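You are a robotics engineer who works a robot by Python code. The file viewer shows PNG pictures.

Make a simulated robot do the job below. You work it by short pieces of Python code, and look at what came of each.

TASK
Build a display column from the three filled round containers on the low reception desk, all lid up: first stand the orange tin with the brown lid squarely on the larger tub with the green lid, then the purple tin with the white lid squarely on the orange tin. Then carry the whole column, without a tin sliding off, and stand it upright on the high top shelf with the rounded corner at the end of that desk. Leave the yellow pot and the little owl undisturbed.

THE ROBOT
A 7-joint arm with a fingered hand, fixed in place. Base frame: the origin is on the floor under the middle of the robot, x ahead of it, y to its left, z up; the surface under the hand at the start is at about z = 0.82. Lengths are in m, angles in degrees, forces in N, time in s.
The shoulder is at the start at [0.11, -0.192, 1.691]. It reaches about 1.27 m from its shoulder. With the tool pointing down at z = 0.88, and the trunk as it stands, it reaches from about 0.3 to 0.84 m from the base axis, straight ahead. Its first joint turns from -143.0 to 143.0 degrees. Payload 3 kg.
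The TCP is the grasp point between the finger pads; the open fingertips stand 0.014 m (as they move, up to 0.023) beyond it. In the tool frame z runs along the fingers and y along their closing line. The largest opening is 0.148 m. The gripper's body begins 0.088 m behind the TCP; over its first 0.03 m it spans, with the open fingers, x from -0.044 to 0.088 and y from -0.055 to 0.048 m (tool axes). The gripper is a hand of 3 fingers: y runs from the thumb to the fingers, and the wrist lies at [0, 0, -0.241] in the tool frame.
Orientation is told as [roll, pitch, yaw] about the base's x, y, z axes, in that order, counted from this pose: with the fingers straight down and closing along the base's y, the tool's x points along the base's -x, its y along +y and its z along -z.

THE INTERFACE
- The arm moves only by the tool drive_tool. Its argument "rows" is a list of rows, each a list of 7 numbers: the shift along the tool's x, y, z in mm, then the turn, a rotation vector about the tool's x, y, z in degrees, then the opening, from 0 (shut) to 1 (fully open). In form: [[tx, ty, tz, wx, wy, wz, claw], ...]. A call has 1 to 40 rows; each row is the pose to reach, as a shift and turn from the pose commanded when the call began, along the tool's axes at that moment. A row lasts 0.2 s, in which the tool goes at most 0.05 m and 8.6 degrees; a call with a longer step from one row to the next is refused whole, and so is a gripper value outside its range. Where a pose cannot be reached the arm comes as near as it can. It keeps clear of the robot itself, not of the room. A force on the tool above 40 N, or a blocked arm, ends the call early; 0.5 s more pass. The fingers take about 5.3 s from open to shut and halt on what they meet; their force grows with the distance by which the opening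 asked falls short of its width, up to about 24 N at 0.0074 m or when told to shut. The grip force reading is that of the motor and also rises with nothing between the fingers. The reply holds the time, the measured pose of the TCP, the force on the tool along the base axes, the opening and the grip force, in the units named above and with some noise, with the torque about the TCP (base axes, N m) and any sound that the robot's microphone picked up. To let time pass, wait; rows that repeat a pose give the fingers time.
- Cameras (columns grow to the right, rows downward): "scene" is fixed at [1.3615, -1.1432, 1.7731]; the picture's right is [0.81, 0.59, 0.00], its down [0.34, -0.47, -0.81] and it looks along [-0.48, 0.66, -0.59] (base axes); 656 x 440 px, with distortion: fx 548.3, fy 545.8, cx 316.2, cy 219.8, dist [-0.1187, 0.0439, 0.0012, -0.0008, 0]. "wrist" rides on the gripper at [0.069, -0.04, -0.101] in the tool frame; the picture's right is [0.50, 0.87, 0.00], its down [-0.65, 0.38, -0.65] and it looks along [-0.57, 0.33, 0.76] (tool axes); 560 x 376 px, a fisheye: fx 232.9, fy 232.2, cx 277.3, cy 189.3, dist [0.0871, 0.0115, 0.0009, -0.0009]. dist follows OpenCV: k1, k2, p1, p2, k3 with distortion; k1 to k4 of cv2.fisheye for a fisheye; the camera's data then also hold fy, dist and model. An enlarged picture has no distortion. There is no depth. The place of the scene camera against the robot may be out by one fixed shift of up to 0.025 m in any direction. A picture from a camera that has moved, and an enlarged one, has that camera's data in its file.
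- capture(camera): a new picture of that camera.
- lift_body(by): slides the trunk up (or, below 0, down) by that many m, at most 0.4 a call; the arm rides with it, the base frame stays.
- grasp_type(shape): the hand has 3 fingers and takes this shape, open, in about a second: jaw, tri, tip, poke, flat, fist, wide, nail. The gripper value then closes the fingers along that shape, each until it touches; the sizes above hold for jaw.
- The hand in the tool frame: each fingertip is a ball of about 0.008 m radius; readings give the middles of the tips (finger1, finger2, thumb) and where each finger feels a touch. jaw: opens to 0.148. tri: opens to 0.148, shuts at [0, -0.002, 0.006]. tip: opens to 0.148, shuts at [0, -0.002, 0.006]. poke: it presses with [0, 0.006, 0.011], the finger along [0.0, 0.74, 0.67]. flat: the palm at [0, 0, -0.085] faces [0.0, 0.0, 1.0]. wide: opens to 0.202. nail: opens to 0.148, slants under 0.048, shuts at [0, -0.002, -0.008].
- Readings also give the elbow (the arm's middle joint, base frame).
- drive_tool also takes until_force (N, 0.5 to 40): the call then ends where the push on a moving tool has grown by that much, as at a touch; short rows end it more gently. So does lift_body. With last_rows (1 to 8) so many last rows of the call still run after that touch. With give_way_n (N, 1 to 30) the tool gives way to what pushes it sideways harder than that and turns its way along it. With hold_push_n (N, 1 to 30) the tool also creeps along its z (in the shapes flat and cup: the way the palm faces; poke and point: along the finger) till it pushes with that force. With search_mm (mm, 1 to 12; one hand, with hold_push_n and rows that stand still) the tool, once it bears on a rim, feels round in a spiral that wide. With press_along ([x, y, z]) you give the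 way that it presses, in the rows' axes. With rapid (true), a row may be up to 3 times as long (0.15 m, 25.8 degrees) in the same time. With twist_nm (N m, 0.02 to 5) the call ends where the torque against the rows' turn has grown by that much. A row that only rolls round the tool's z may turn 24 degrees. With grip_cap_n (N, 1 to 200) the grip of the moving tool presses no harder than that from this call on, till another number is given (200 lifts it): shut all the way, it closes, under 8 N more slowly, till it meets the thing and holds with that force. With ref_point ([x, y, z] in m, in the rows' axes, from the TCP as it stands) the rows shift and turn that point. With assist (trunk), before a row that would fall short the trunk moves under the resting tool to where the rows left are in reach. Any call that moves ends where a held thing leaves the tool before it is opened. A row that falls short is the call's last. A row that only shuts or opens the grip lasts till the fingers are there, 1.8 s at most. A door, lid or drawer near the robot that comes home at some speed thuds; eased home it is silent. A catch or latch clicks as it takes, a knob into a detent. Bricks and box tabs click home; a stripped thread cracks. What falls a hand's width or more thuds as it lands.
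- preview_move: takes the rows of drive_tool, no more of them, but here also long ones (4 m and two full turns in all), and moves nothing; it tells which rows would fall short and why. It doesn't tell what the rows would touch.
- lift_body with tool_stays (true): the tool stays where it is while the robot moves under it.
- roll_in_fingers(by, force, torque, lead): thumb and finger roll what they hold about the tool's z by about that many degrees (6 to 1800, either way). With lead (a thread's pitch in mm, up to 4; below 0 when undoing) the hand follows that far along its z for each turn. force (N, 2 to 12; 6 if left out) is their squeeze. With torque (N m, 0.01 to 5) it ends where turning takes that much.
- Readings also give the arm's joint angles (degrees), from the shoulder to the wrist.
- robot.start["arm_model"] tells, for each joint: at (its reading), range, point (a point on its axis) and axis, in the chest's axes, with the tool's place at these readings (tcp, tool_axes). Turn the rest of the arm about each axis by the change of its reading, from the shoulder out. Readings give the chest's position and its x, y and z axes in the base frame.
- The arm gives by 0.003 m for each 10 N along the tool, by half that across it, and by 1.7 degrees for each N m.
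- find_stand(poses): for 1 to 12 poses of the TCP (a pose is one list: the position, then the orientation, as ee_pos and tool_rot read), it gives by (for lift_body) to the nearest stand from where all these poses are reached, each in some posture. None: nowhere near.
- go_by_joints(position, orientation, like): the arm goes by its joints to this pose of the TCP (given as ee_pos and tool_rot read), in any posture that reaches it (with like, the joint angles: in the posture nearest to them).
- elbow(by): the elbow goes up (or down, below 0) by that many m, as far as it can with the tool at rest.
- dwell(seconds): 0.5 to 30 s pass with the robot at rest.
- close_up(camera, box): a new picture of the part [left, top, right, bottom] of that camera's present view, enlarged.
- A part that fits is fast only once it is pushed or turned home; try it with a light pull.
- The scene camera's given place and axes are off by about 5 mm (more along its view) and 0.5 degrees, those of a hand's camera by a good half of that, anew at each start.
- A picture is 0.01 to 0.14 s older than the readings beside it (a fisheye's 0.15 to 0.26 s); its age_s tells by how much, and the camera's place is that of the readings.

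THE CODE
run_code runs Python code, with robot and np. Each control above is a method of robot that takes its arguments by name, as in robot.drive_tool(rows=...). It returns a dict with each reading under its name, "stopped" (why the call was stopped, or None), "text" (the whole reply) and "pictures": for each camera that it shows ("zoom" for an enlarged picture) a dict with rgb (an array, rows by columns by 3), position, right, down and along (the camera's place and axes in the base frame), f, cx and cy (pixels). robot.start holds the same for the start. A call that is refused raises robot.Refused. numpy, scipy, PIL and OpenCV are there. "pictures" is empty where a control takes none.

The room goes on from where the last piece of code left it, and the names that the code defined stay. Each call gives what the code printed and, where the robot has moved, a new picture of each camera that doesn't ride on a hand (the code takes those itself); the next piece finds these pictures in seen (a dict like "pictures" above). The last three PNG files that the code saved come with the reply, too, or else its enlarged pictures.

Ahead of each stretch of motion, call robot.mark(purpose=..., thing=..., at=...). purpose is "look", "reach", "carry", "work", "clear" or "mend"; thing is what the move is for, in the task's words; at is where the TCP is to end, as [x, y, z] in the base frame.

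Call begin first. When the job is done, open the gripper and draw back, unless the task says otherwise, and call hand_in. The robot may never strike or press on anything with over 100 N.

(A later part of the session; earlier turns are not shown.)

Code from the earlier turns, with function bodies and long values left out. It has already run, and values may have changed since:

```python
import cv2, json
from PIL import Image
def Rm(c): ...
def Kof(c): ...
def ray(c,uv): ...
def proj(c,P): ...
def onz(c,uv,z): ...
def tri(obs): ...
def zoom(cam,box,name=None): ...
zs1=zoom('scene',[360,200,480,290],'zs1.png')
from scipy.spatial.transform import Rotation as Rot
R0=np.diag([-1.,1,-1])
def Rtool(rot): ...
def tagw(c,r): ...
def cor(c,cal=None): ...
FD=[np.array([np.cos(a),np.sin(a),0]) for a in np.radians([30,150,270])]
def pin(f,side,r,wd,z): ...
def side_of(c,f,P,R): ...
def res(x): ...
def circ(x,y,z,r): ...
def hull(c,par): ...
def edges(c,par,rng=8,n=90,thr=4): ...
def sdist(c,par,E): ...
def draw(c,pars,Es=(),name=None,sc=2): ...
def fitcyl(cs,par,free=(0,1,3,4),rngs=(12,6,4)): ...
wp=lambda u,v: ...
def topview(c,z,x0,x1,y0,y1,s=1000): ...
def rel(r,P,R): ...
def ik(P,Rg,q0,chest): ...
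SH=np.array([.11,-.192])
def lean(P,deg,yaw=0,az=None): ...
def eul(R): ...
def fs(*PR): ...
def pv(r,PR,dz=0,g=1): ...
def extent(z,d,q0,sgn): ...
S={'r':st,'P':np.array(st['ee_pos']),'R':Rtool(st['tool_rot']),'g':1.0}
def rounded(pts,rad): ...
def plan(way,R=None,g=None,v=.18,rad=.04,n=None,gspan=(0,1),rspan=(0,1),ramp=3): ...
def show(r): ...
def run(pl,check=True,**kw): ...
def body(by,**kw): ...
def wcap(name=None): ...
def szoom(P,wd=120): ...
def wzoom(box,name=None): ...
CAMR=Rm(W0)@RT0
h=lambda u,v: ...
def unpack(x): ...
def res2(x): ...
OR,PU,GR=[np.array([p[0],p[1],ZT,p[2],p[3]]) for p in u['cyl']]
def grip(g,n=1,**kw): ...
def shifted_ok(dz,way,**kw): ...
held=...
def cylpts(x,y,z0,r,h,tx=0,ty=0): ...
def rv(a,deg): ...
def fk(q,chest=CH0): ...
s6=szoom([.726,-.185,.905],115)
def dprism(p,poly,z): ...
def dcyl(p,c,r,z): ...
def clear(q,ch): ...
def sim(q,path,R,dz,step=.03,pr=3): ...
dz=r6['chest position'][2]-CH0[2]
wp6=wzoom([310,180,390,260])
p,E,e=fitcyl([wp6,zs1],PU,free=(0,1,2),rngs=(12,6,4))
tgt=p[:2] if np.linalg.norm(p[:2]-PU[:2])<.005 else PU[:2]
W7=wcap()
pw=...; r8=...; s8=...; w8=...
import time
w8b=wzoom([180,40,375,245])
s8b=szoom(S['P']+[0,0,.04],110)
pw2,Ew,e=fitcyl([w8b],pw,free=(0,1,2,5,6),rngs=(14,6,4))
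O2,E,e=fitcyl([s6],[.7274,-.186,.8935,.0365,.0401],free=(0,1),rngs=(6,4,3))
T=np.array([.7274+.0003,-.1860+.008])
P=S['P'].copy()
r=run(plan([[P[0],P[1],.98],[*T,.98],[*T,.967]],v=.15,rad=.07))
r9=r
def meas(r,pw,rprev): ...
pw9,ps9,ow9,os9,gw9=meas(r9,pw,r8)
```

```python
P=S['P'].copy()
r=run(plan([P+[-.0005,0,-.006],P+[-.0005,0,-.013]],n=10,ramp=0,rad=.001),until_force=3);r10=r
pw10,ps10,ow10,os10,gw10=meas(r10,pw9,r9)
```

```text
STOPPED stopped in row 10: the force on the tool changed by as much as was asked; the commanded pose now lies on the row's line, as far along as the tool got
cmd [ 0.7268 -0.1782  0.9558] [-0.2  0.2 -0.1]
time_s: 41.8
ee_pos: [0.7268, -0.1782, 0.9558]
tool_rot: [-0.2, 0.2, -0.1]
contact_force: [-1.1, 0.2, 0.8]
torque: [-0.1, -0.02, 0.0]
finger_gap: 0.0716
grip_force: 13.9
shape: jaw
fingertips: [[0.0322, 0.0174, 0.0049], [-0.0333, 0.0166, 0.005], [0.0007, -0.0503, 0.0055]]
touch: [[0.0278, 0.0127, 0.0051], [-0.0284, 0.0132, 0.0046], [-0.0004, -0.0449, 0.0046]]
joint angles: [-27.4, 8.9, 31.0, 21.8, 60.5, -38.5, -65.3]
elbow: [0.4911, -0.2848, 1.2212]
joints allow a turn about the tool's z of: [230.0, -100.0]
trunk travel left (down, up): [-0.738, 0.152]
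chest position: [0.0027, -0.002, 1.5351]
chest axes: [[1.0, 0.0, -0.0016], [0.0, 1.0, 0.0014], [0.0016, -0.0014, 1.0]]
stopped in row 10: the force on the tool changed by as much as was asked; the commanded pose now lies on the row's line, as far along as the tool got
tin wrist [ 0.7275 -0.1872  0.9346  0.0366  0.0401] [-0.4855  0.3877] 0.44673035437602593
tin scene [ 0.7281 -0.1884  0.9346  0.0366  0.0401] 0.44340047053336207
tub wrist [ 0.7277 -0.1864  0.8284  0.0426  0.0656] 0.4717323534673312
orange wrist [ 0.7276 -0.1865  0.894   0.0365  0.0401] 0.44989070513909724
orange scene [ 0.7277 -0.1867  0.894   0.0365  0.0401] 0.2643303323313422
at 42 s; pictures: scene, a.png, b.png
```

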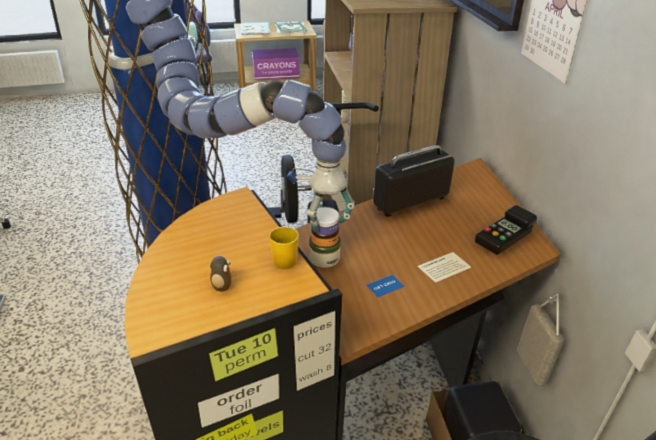

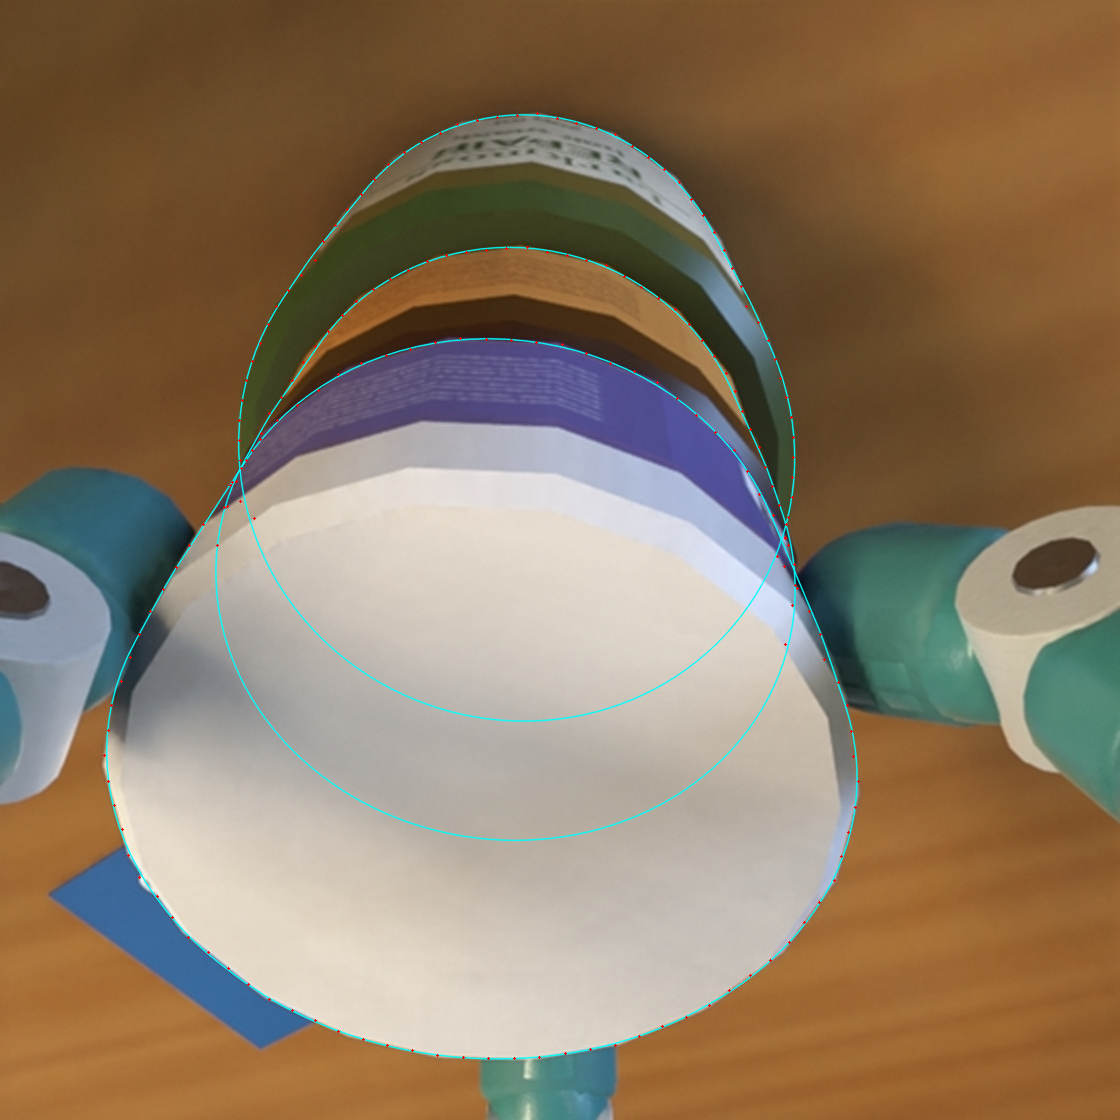

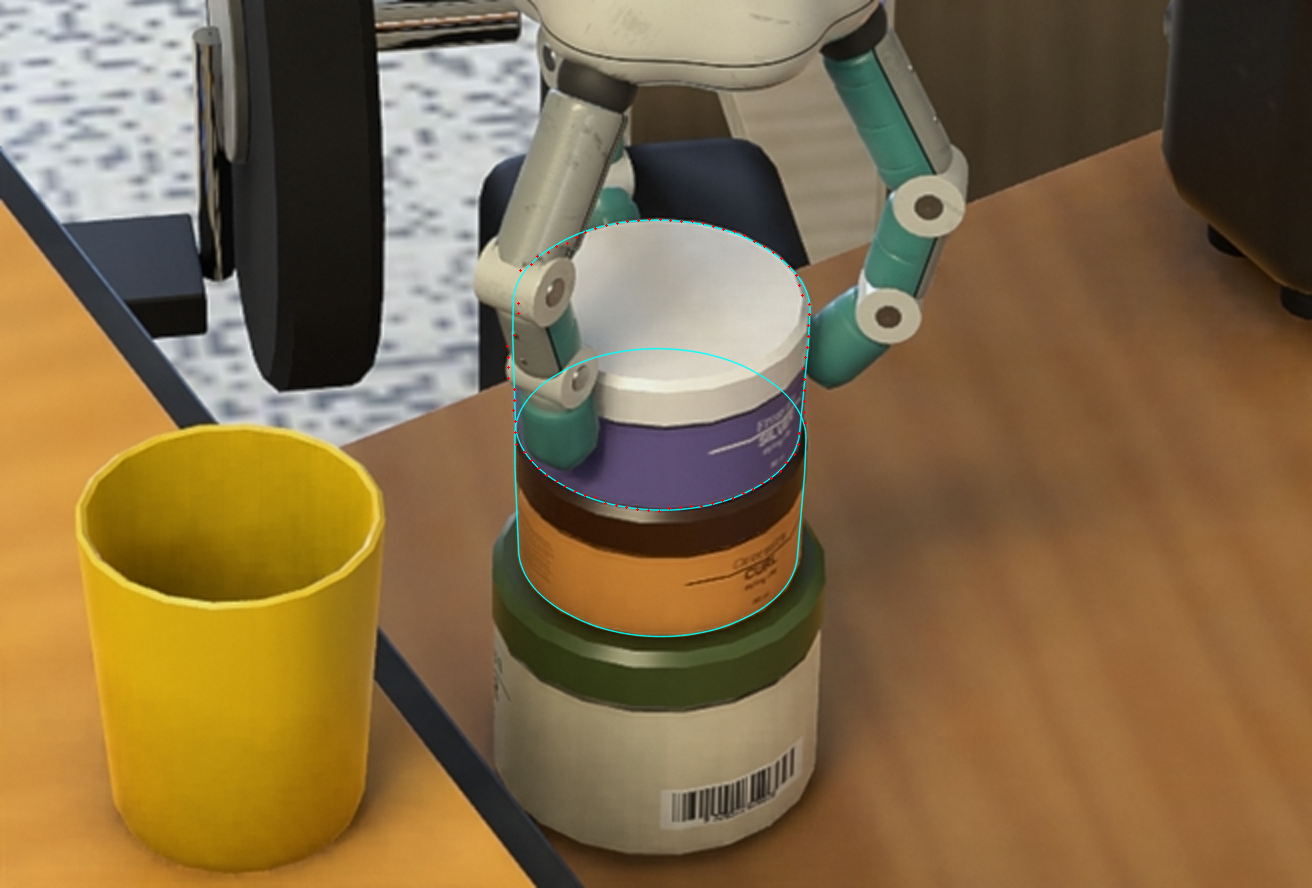

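```python
sf10=szoom(S['P']+[.02,.01,.055],110)
robot.mark(purpose='clear',thing='purple tin with the white lid',at=[float(x) for x in S['P']])
r=grip(.80);r11=r
pw11,ps11,ow11,os11,gw11=meas(r11,pw10,r10)
sf11=szoom(S['P']+[.02,.01,.055],110)
def planeview(c,r,f,side=0,s=7000):
    R=Rtool(r['tool_rot']);P=np.array(r['ee_pos'])
    RR,ZZ=np.meshgrid(np.arange(0.01,.095,1/s),np.arange(-.12,.025,1/s))
    pts=P+(np.outer(RR.ravel(),FD[f])+np.outer(ZZ.ravel(),[0,0,1])+side*side_of(c,f,P,R)*np.cross([0,0,1],FD[f]))@R.T
    uv=proj(cor(c),pts).astype(np.float32);im=cv2.remap(c['rgb'],uv[:,0].reshape(RR.shape),uv[:,1].reshape(RR.shape),cv2.INTER_CUBIC)
    for a in np.arange(.01,.095,.01):
        for b in np.arange(-.12,.025,.01): cv2.circle(im,(int(round((a-.01)*s)),int(round((b+.12)*s))),2,(255,0,0),-1)
        cv2.putText(im,f'{a*1000:.0f}',(int((a-.01)*s),14),0,.5,(255,255,0))
    for b in np.arange(-.11,.025,.01): cv2.putText(im,f'{b*1000:.0f}',(4,int((b+.12)*s)+4),0,.5,(255,255,0))
    return im
Image.fromarray(np.hstack([planeview(sf10,r10,1),planeview(sf11,r11,1)])).save('c.png')
```

```text
time_s: 43.3
ee_pos: [0.7268, -0.1782, 0.9557]
tool_rot: [0.0, 0.2, -0.1]
contact_force: [0.5, -0.8, -0.1]
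mean force: [-0.18, 0.1, 0.55]
torque: [0.0, -0.03, -0.02]
finger_gap: 0.1177
grip_force: 0.1
shape: jaw
fingertips: [[0.0582, 0.033, 0.0057], [-0.059, 0.0346, 0.0057], [0.0002, -0.0678, 0.0059]]
joint angles: [-27.3, 8.9, 30.9, 21.8, 60.6, -38.5, -65.4]
elbow: [0.4878, -0.2851, 1.2158]
joints allow a turn about the tool's z of: [230.0, -100.0]
trunk travel left (down, up): [-0.738, 0.152]
chest position: [0.0028, -0.002, 1.5352]
chest axes: [[1.0, 0.0, -0.0016], [0.0, 1.0, 0.0014], [0.0016, -0.0014, 1.0]]
tin wrist [ 0.7269 -0.1869  0.9348  0.0366  0.0401] [-0.2236  0.0304] 0.4107269718389688
tin scene [ 0.7284 -0.1885  0.9348  0.0366  0.0401] 0.26246729077331565
tub wrist [ 0.7273 -0.1859  0.8287  0.0426  0.0656] 0.4857928595970691
orange wrist [ 0.7271 -0.1861  0.8943  0.0365  0.0401] 0.4386146038359229
orange scene [ 0.728  -0.1871  0.8943  0.0365  0.0401] 0.28306852223001044
at 43 s; pictures: scene, a.png, b.png, c.png
```

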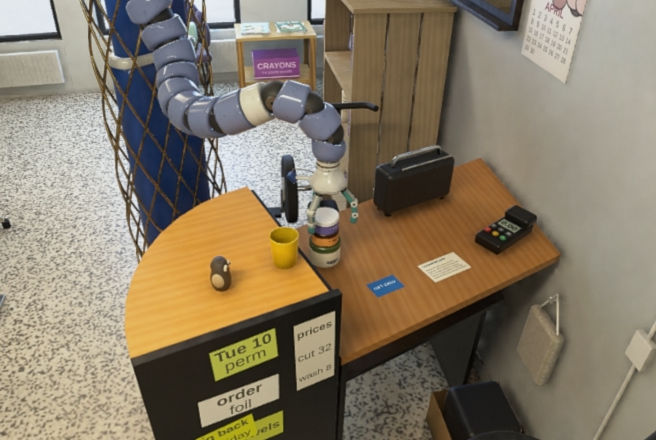

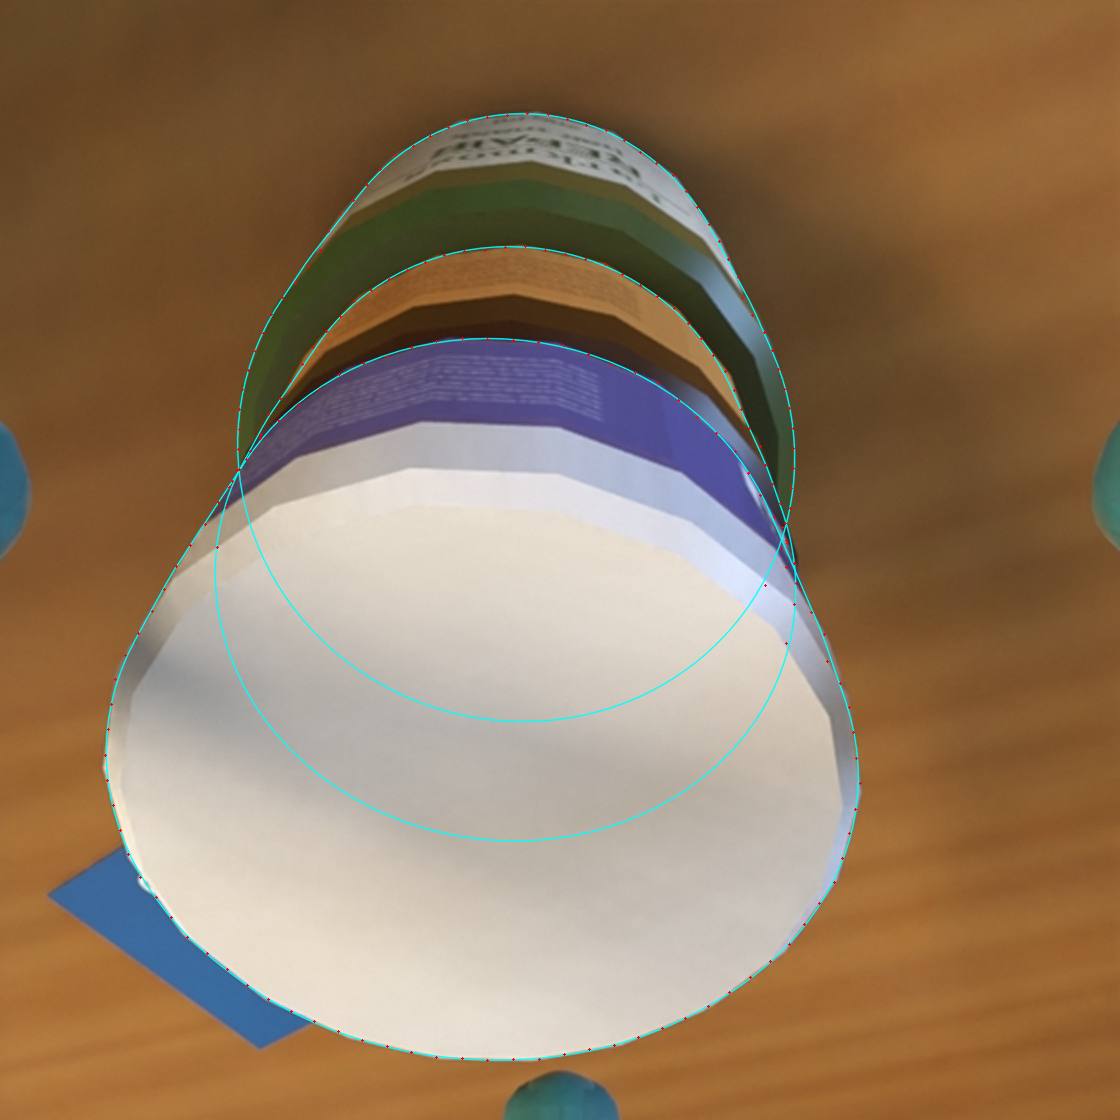

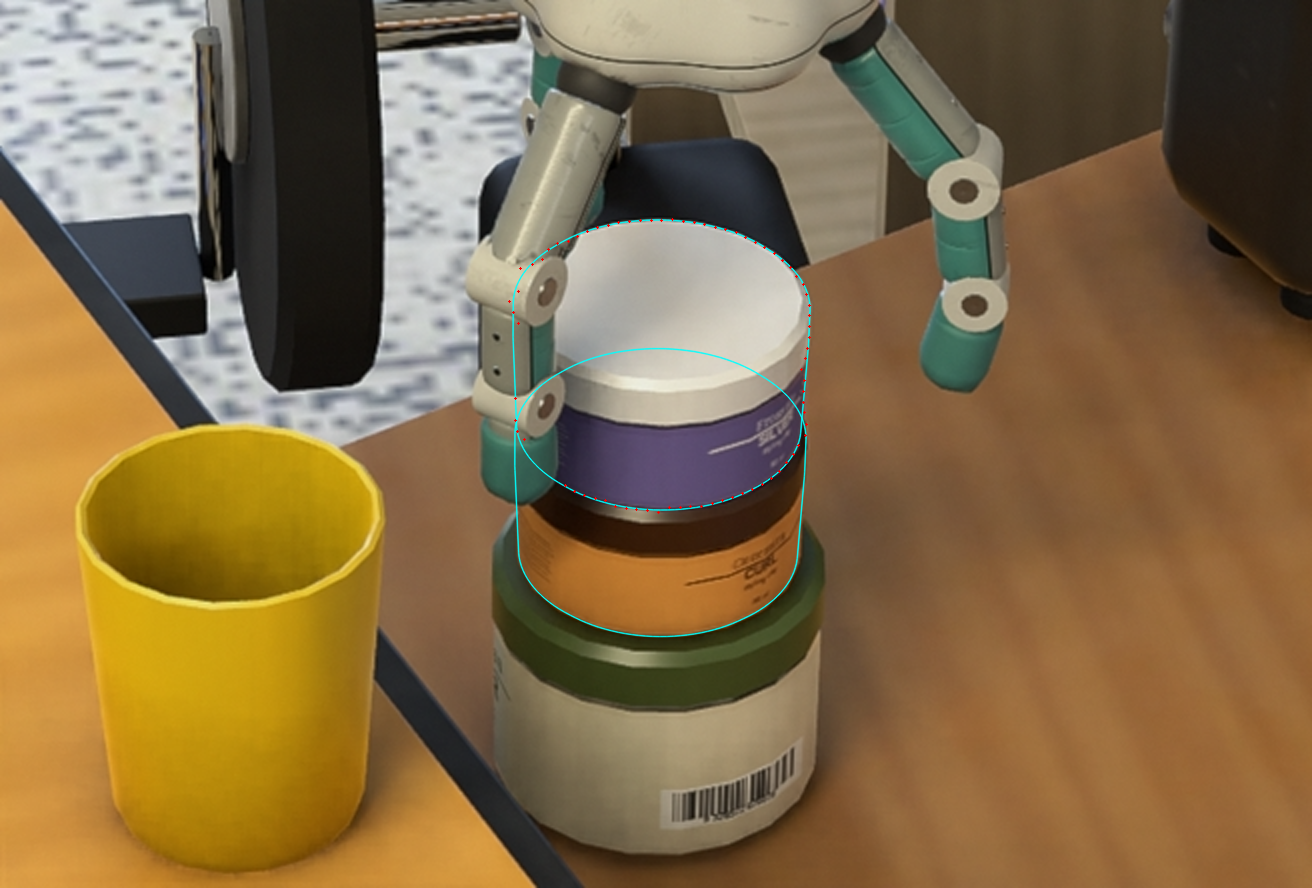

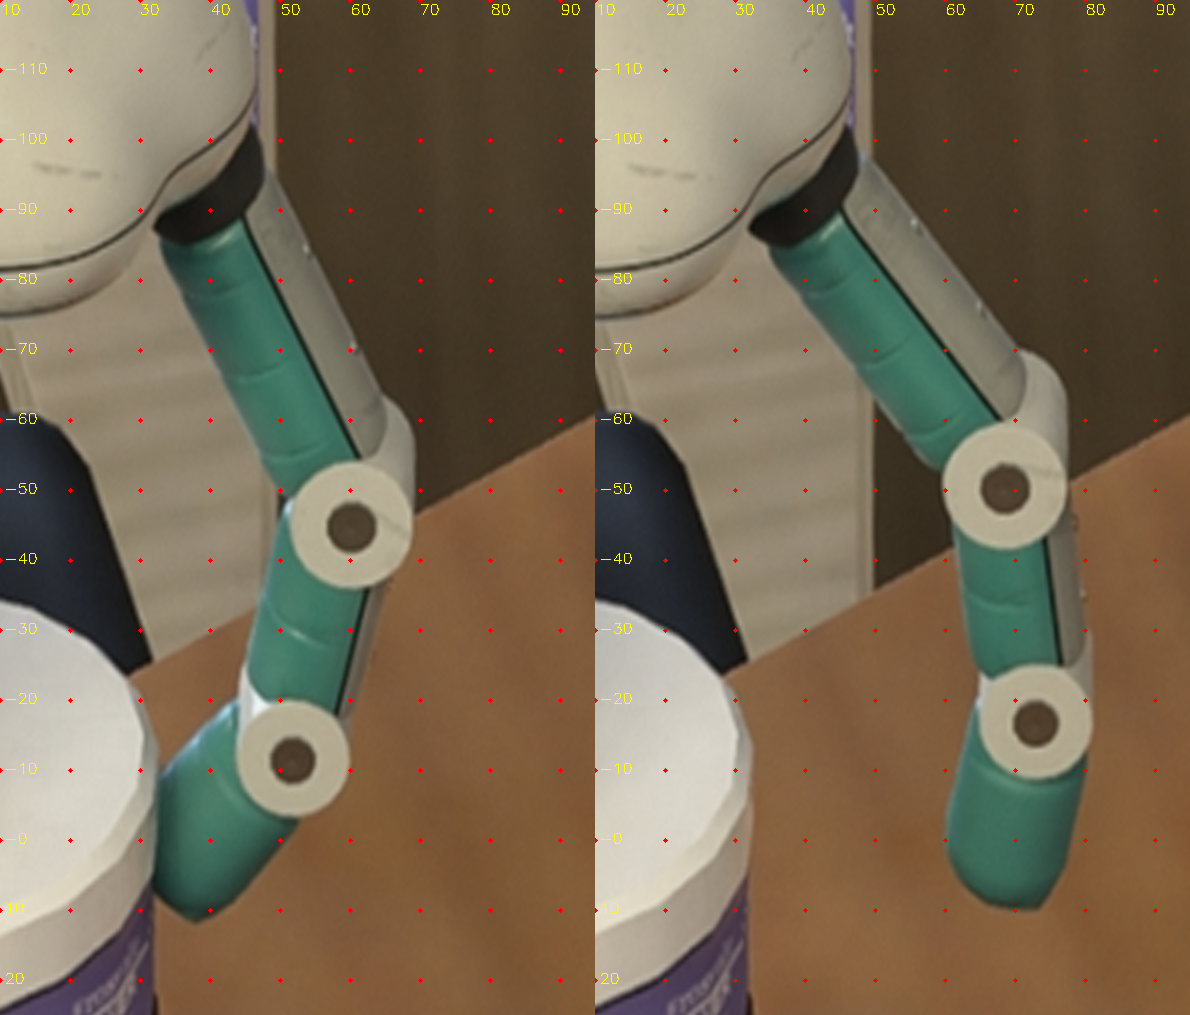

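```python
q=sim(r11['joint angles'],[S['P'],[.727,-.186,.893]],R0,dz)
for E_ in ([.66,-.50],[.67,-.50],[.66,-.52]):
    print(E_,np.linalg.norm(E_-SH))
    path=[[.727,-.186,1.043],[.727,-.186,1.137],[.718,-.35,1.137],[*E_,1.137],[*E_,1.11],[*E_,1.23]]
    sim(q,path,R0,dz+.15,pr=10)
    print(pv(r11,[(p,R0) for p in path[:-1]]+[([*E_,z],R0) for z in (1.15,1.17,1.19,1.21,1.23)],.15)[:260])
```

```text
[ 0.727 -0.186  0.893] [-24.   8.  25.  21.  49. -37. -70.] 0.0 [0.1  0.21 0.24]
[0.66, -0.5] 0.6303681464033538
[ 0.727 -0.186  1.137] [-28.   9.  34.  22.  66. -39. -65.] 0.0 [0.28 0.27 0.37]
[ 0.718 -0.35   1.137] [-15.  10.  34.  21.  64. -39. -83.] 0.0 [0.23 0.17 0.49]
[ 0.66  -0.5    1.137] [ -1.  10.  34.  20.  64. -39. -98.] 0.0 [0.23 0.18 0.63]
[ 0.66 -0.5   1.11] [  0.  10.  32.  20.  60. -38. -99.] 0.0 [0.21 0.15 0.62]
[ 0.66 -0.5   1.17] [ -1.  10.  36.  21.  69. -39. -96.] 4.2 [0.26 0.2  0.64]
[ 0.66 -0.5   1.2 ] [  4.  10.  36.  23.  73. -39. -93.] 14.4 [0.29 0.23 0.66]
[ 0.66 -0.5   1.23] [  8.  11.  36.  24.  76. -39. -91.] 23.6 [0.32 0.26 0.68]
would fall short: row 8, 9, 10 (row 8: joint 3, 6 at its end (1 is at the shoulder); short by 0.02 m and 0.0 degrees; the last pose is in reach with the trunk moved by 0.1 m; with assist the robot looks for a place from which the rows are in reach)
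[0.67, -0.5] 0.6391118837887464
[ 0.727 -0.186  1.137] [-28.   9.  34.  22.  66. -39. -65.] 0.0 [0.28 0.27 0.37]
[ 0.718 -0.35   1.137] [-15.  10.  34.  21.  64. -39. -83.] 0.0 [0.23 0.17 0.49]
[ 0.67  -0.5    1.137] [ -2.  10.  33.  20.  61. -39. -99.] 0.0 [0.23 0.17 0.63]
[ 0.67 -0.5   1.11] [  -2.   10.   32.   20.   58.  -38. -100.] 0.0 [0.21 0.15 0.61]
[ 0.67 -0.5   1.17] [ -3.  10.  36.  20.  67. -39. -98.] 3.4 [0.26 0.2  0.64]
[ 0.67 -0.5   1.2 ] [  2.  11.  36.  22.  71. -39. -95.] 13.9 [0.29 0.23 0.66]
[ 0.67 -0.5   1.23] [  6.  11.  36.  23.  74. -39. -92.] 23.4 [0.32 0.25 0.67]
would fall short: row 8, 9, 10 (row 8: joint 3, 6 at its end (1 is at the shoulder); short by 0.016 m and 0.0 degrees; the last pose is in reach with the trunk moved by 0.1 m; with assist the robot looks for a place from which the rows are in reach)
[0.66, -0.52] 0.6403780133639818
[ 0.727 -0.186  1.137] [-28.   9.  34.  22.  66. -39. -65.] 0.0 [0.28 0.27 0.37]
[ 0.718 -0.35   1.137] [-15.  10.  34.  21.  64. -39. -83.] 0.0 [0.23 0.17 0.49]
[ 0.66  -0.52   1.137] [  -1.   10.   33.   20.   61.  -39. -101.] 0.0 [0.23 0.18 0.65]
[ 0.66 -0.52  1.11] [  -0.   10.   32.   19.   58.  -38. -102.] 0.0 [0.21 0.16 0.63]
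[ 0.66 -0.52  1.17] [  -1.   11.   36.   20.   67.  -39. -100.] 3.3 [0.26 0.21 0.66]
[ 0.66 -0.52  1.2 ] [  3.  11.  36.  22.  70. -39. -97.] 13.9 [0.29 0.23 0.67]
[ 0.66 -0.52  1.23] [  8.  11.  36.  23.  74. -39. -94.] 23.4 [0.32 0.26 0.68]
would fall short: row 8, 9, 10 (row 8: joint 3, 6 at its end (1 is at the shoulder); short by 0.015 m and 0.0 degrees; the last pose is in reach with the trunk moved by 0.1 m; with assist the robot looks for a place from which the rows are in reach)
at 43 s; pictures: scene
```

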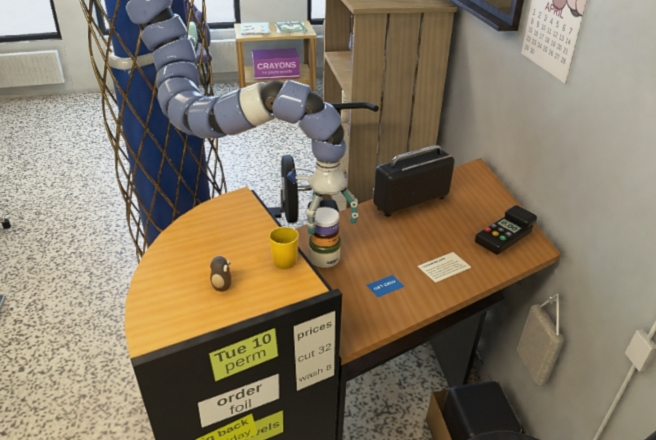

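```python
print(pv(r11,[([.727,-.186,1.137],R0),([.718,-.35,1.137],R0),([.66,-.5,1.137],R0),([.66,-.5,1.11],R0),([.66,-.5,1.14],R0),([.66,-.5,1.26],lean([.66,-.5],17))],.15))
robot.mark(purpose='reach',thing='tub with the green lid, under the column',at=[.7272,-.1862,.893])
r=run(plan([[.7272,-.1862,.935],[.7272,-.1862,.900]],R=Rot.from_euler('xyz',[-.1,.1,-.1],degrees=True).as_matrix()@R0,g=.63,n=10,ramp=2,rad=.01));r12=r
def meas2(r,pw):
    wz=wzoom([160,60,395,330]);sz=szoom(np.array(r['ee_pos'])+[0,0,.02],135);P=np.array(r['ee_pos'])
    pw,Ew,e=fitcyl([wz],pw[:5],free=(0,1,2),rngs=(14,6,4));print('purple wrist',pw,e)
    draw(wz,[pw],Ew,'a.png');draw(sz,[],name='b.png');wcap('c.png')
    R=Rtool(r['tool_rot']);c=cor(wz);Rc=np.linalg.inv(Rm(wz))@CAMR
    Pc=wz['position']-Rc@np.array([.0687,-.0397,-.1014])
    print('top of purple in tool frame (by camera)',Rc.T@(pw[:3]+[0,0,pw[4]]-Pc),'(by reading)',R.T@(pw[:3]+[0,0,pw[4]]-P))
    return pw,wz,sz
pw12,w12,s12=meas2(r12,pw11)
```

```text
every row is in reach
cmd [ 0.7272 -0.1862  0.9   ] [-0.1  0.1 -0.1]
time_s: 45.9
ee_pos: [0.7281, -0.1852, 0.9007]
tool_rot: [0.0, 0.2, -0.1]
contact_force: [0.5, 0.0, 0.0]
torque: [-0.01, 0.0, 0.01]
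finger_gap: 0.0927
grip_force: 0.2
shape: jaw
fingertips: [[0.047, 0.0272, 0.0052], [-0.0469, 0.0266, 0.0063], [-0.0003, -0.0555, 0.0058]]
joint angles: [-29.9, 7.9, 29.8, 20.0, 56.2, -36.2, -69.1]
elbow: [0.4811, -0.2799, 1.1847]
joints allow a turn about the tool's z of: [240.0, -100.0]
trunk travel left (down, up): [-0.738, 0.152]
chest position: [0.0028, -0.002, 1.5352]
chest axes: [[1.0, 0.0, -0.0016], [0.0, 1.0, 0.0014], [0.0016, -0.0014, 1.0]]
purple wrist [ 0.7271 -0.1874  0.9332  0.0366  0.0401] 0.5307134472363941
top of purple in tool frame (by camera) [ 0.0011 -0.0018 -0.0724] (by reading) [ 0.0013 -0.0022 -0.0726]
at 46 s; pictures: scene, a.png, b.png, c.png
```

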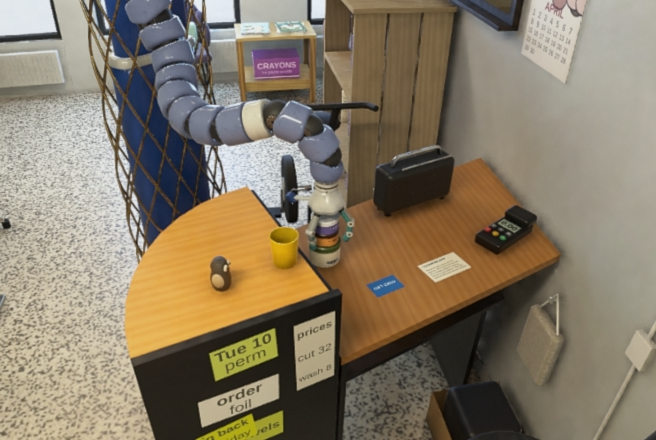

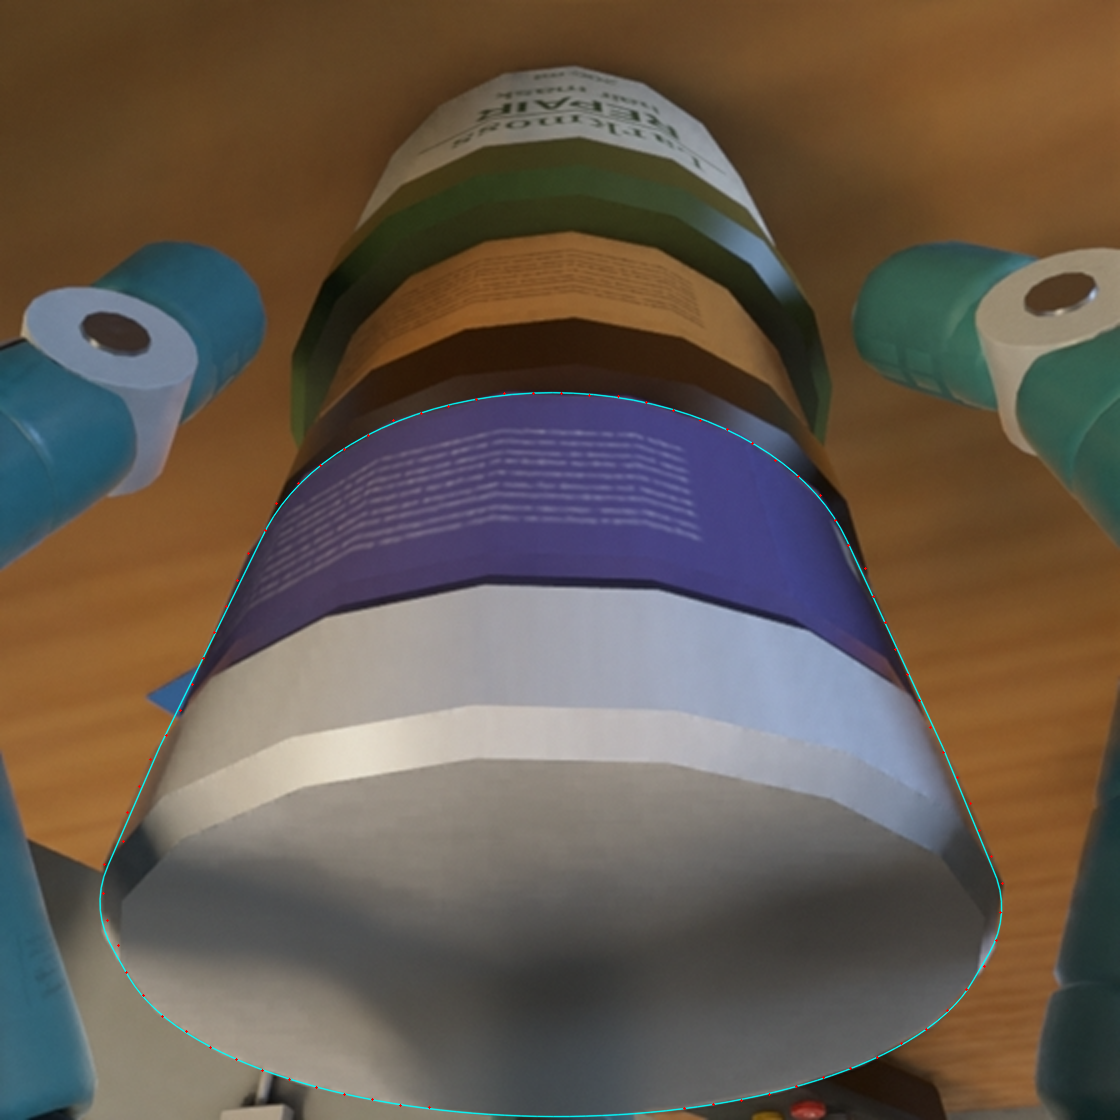

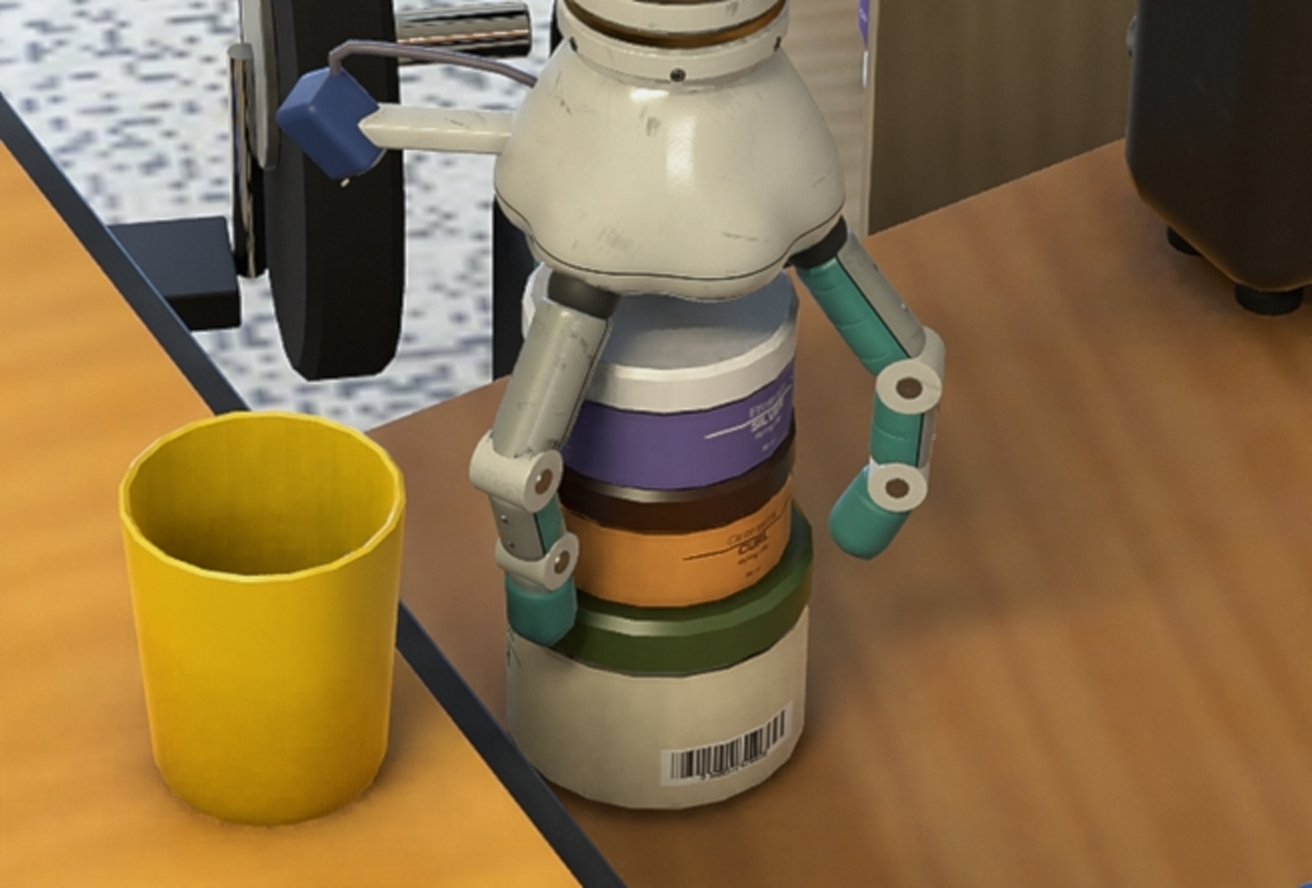

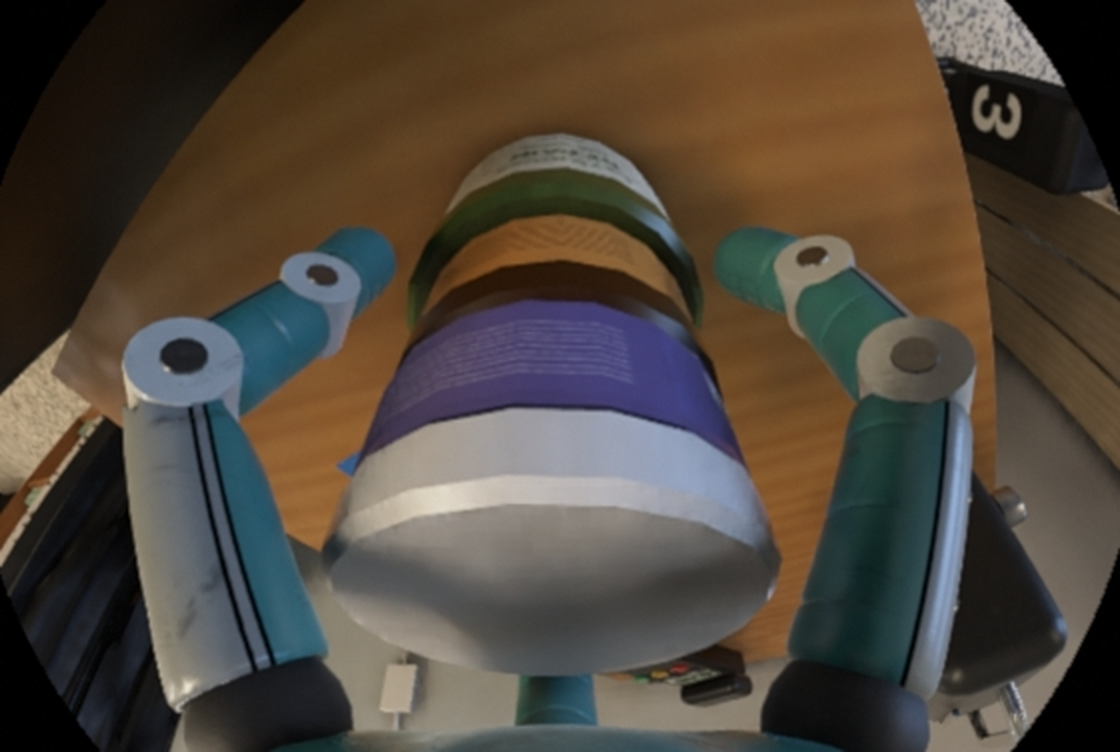

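```python
P=S['P'].copy()
r=run(plan([P+[-.0008,-.0012,-.004],P+[-.0008,-.0012,-.0092]],g=.60,n=6,ramp=0,rad=.001),until_force=2);r13=r
pw13,w13,s13=meas2(r13,pw12)
```

```text
cmd [ 0.7264 -0.1874  0.8908] [-0.1  0.1 -0.1]
time_s: 48.0
ee_pos: [0.7264, -0.1875, 0.8911]
tool_rot: [0.0, 0.2, -0.1]
contact_force: [-0.4, -0.2, 1.4]
torque: [-0.01, -0.02, -0.02]
finger_gap: 0.0887
grip_force: 0.1
shape: jaw
fingertips: [[0.0451, 0.026, 0.0062], [-0.0453, 0.0262, 0.0063], [0.0, -0.0515, 0.0059]]
touch: [-, [-0.0309, 0.0179, -0.0757], [-0.0011, -0.0358, -0.0756]]
joint angles: [-30.2, 7.7, 29.6, 19.8, 55.7, -35.8, -69.5]
elbow: [0.4815, -0.276, 1.1779]
joints allow a turn about the tool's z of: [240.0, -100.0]
trunk travel left (down, up): [-0.738, 0.152]
chest position: [0.0026, -0.002, 1.5352]
chest axes: [[1.0, 0.0, -0.0015], [0.0, 1.0, 0.0014], [0.0015, -0.0014, 1.0]]
purple wrist [ 0.7272 -0.1874  0.9332  0.0366  0.0401] 0.7949273508819488
top of purple in tool frame (by camera) [ 0.0004 -0.0007 -0.0813] (by reading) [-0.0005  0.0001 -0.0822]
at 48 s; pictures: scene, a.png, b.png, c.png
```

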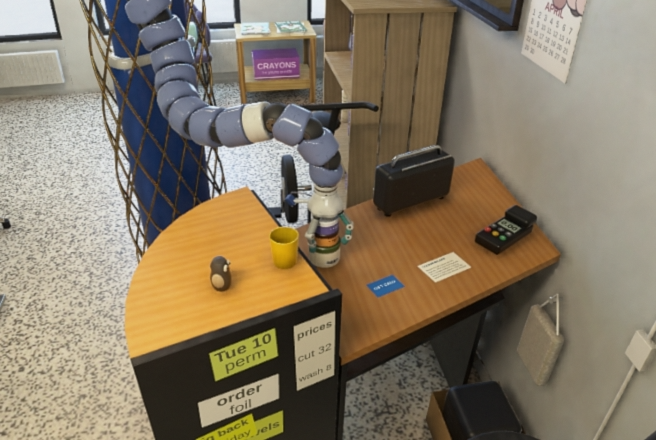

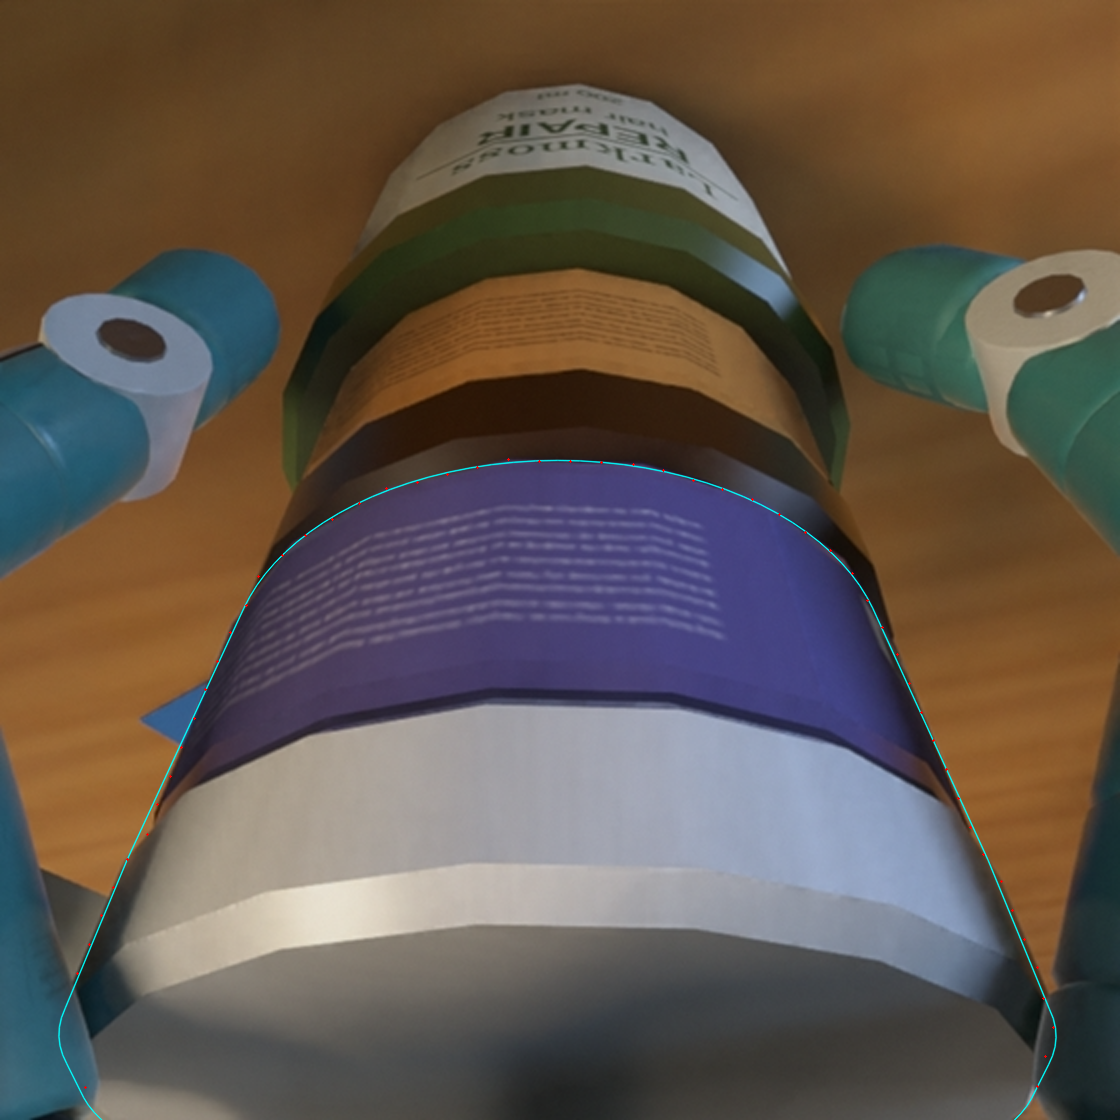

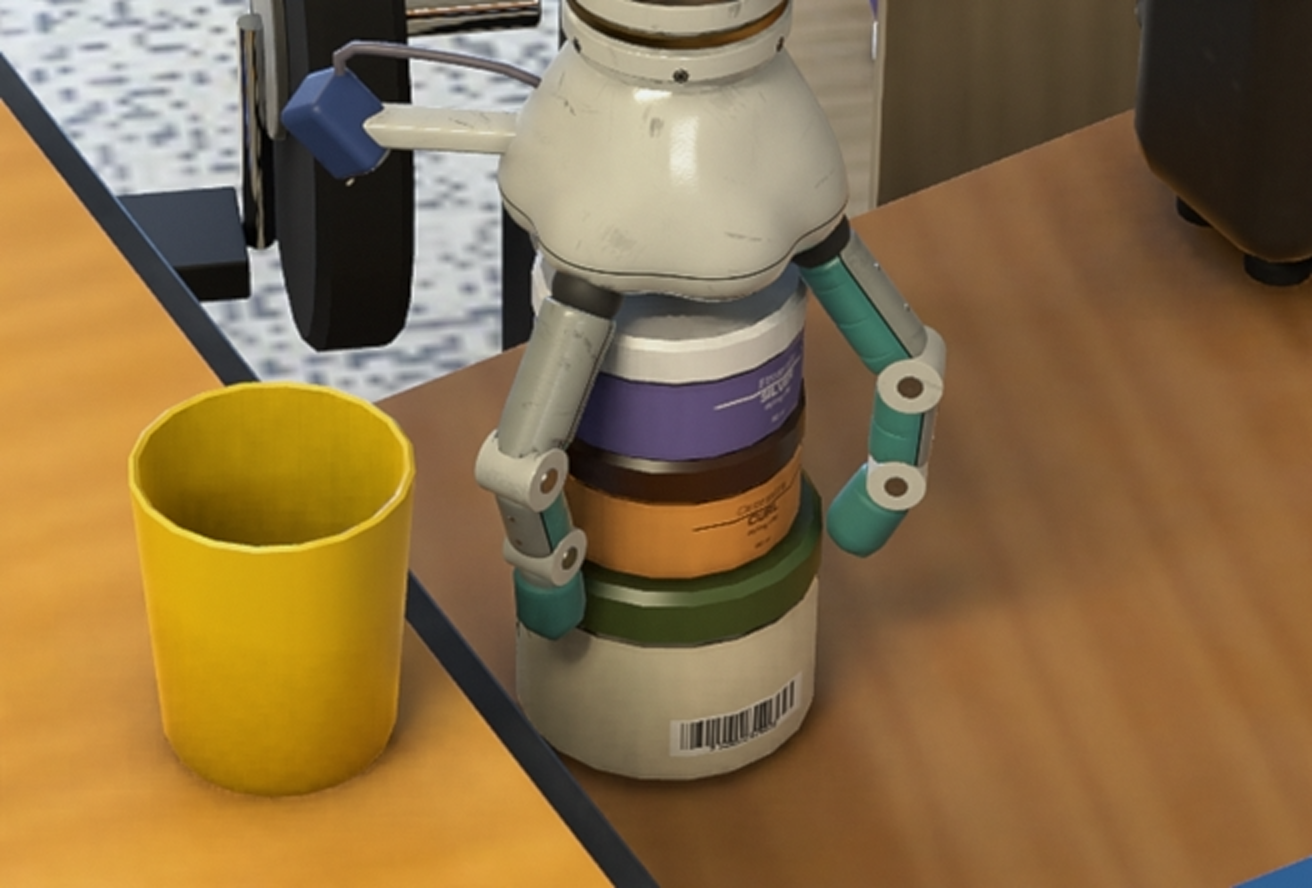

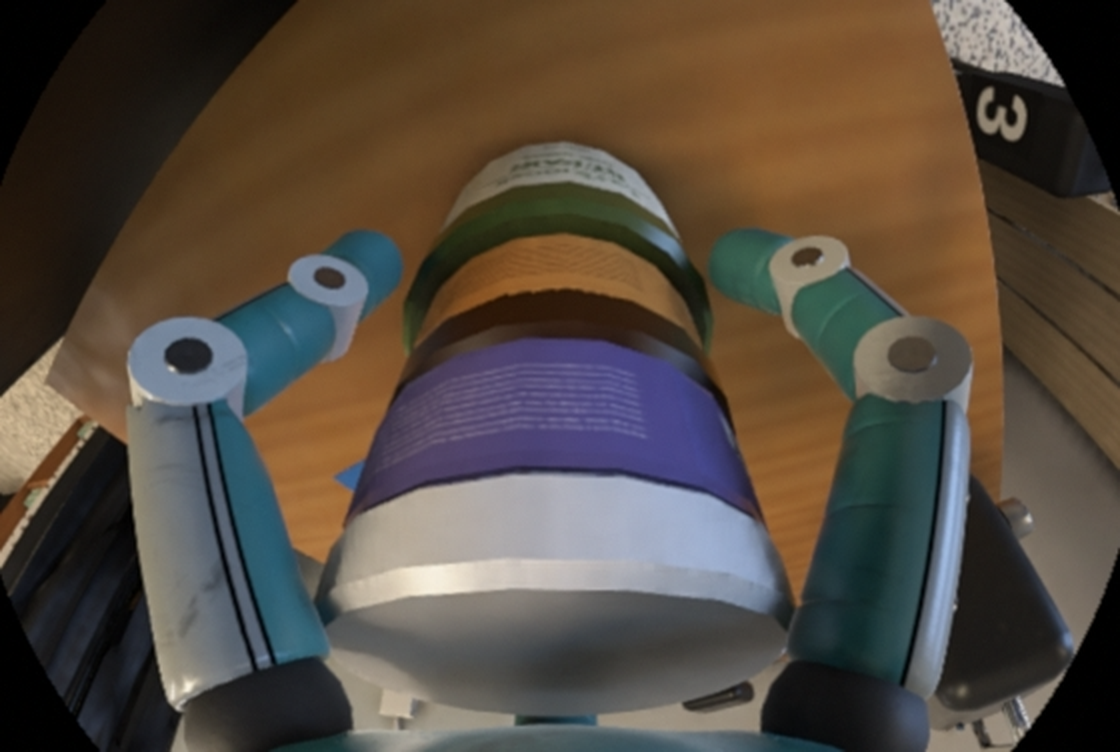

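```python
r=grip(.54,grip_cap_n=200);r14=r
pw14,w14,s14=meas2(r14,pw13)
sf14=szoom(S['P']+[.01,.0,.035],110)
Image.fromarray(np.hstack([planeview(sf14,r14,1),planeview(s13,r13,1)])).save('c.png')
```

```text
time_s: 48.9
ee_pos: [0.7265, -0.1874, 0.8911]
tool_rot: [0.0, 0.2, -0.1]
contact_force: [-0.4, 0.2, 1.4]
mean force: [0.15, 0.44, 1.02]
torque: [0.01, -0.02, 0.0]
finger_gap: 0.0801
grip_force: 1.0
shape: jaw
fingertips: [[0.0422, 0.0241, 0.006], [-0.0416, 0.0243, 0.0054], [0.0002, -0.0473, 0.0055]]
touch: [[0.0372, 0.0198, 0.006], [-0.0372, 0.0211, 0.0057], [0.0002, -0.0411, 0.0068]]
joint angles: [-30.2, 7.8, 29.6, 19.8, 55.7, -35.8, -69.5]
elbow: [0.4815, -0.276, 1.1779]
joints allow a turn about the tool's z of: [240.0, -100.0]
trunk travel left (down, up): [-0.738, 0.152]
chest position: [0.0027, -0.0019, 1.5352]
chest axes: [[1.0, 0.0, -0.0015], [0.0, 1.0, 0.0013], [0.0015, -0.0013, 1.0]]
purple wrist [ 0.7271 -0.1874  0.9335  0.0366  0.0401] 0.80774981316263
top of purple in tool frame (by camera) [ 0.0006 -0.0007 -0.0817] (by reading) [-0.0003  0.     -0.0825]
at 49 s; pictures: scene, a.png, b.png, c.png
```

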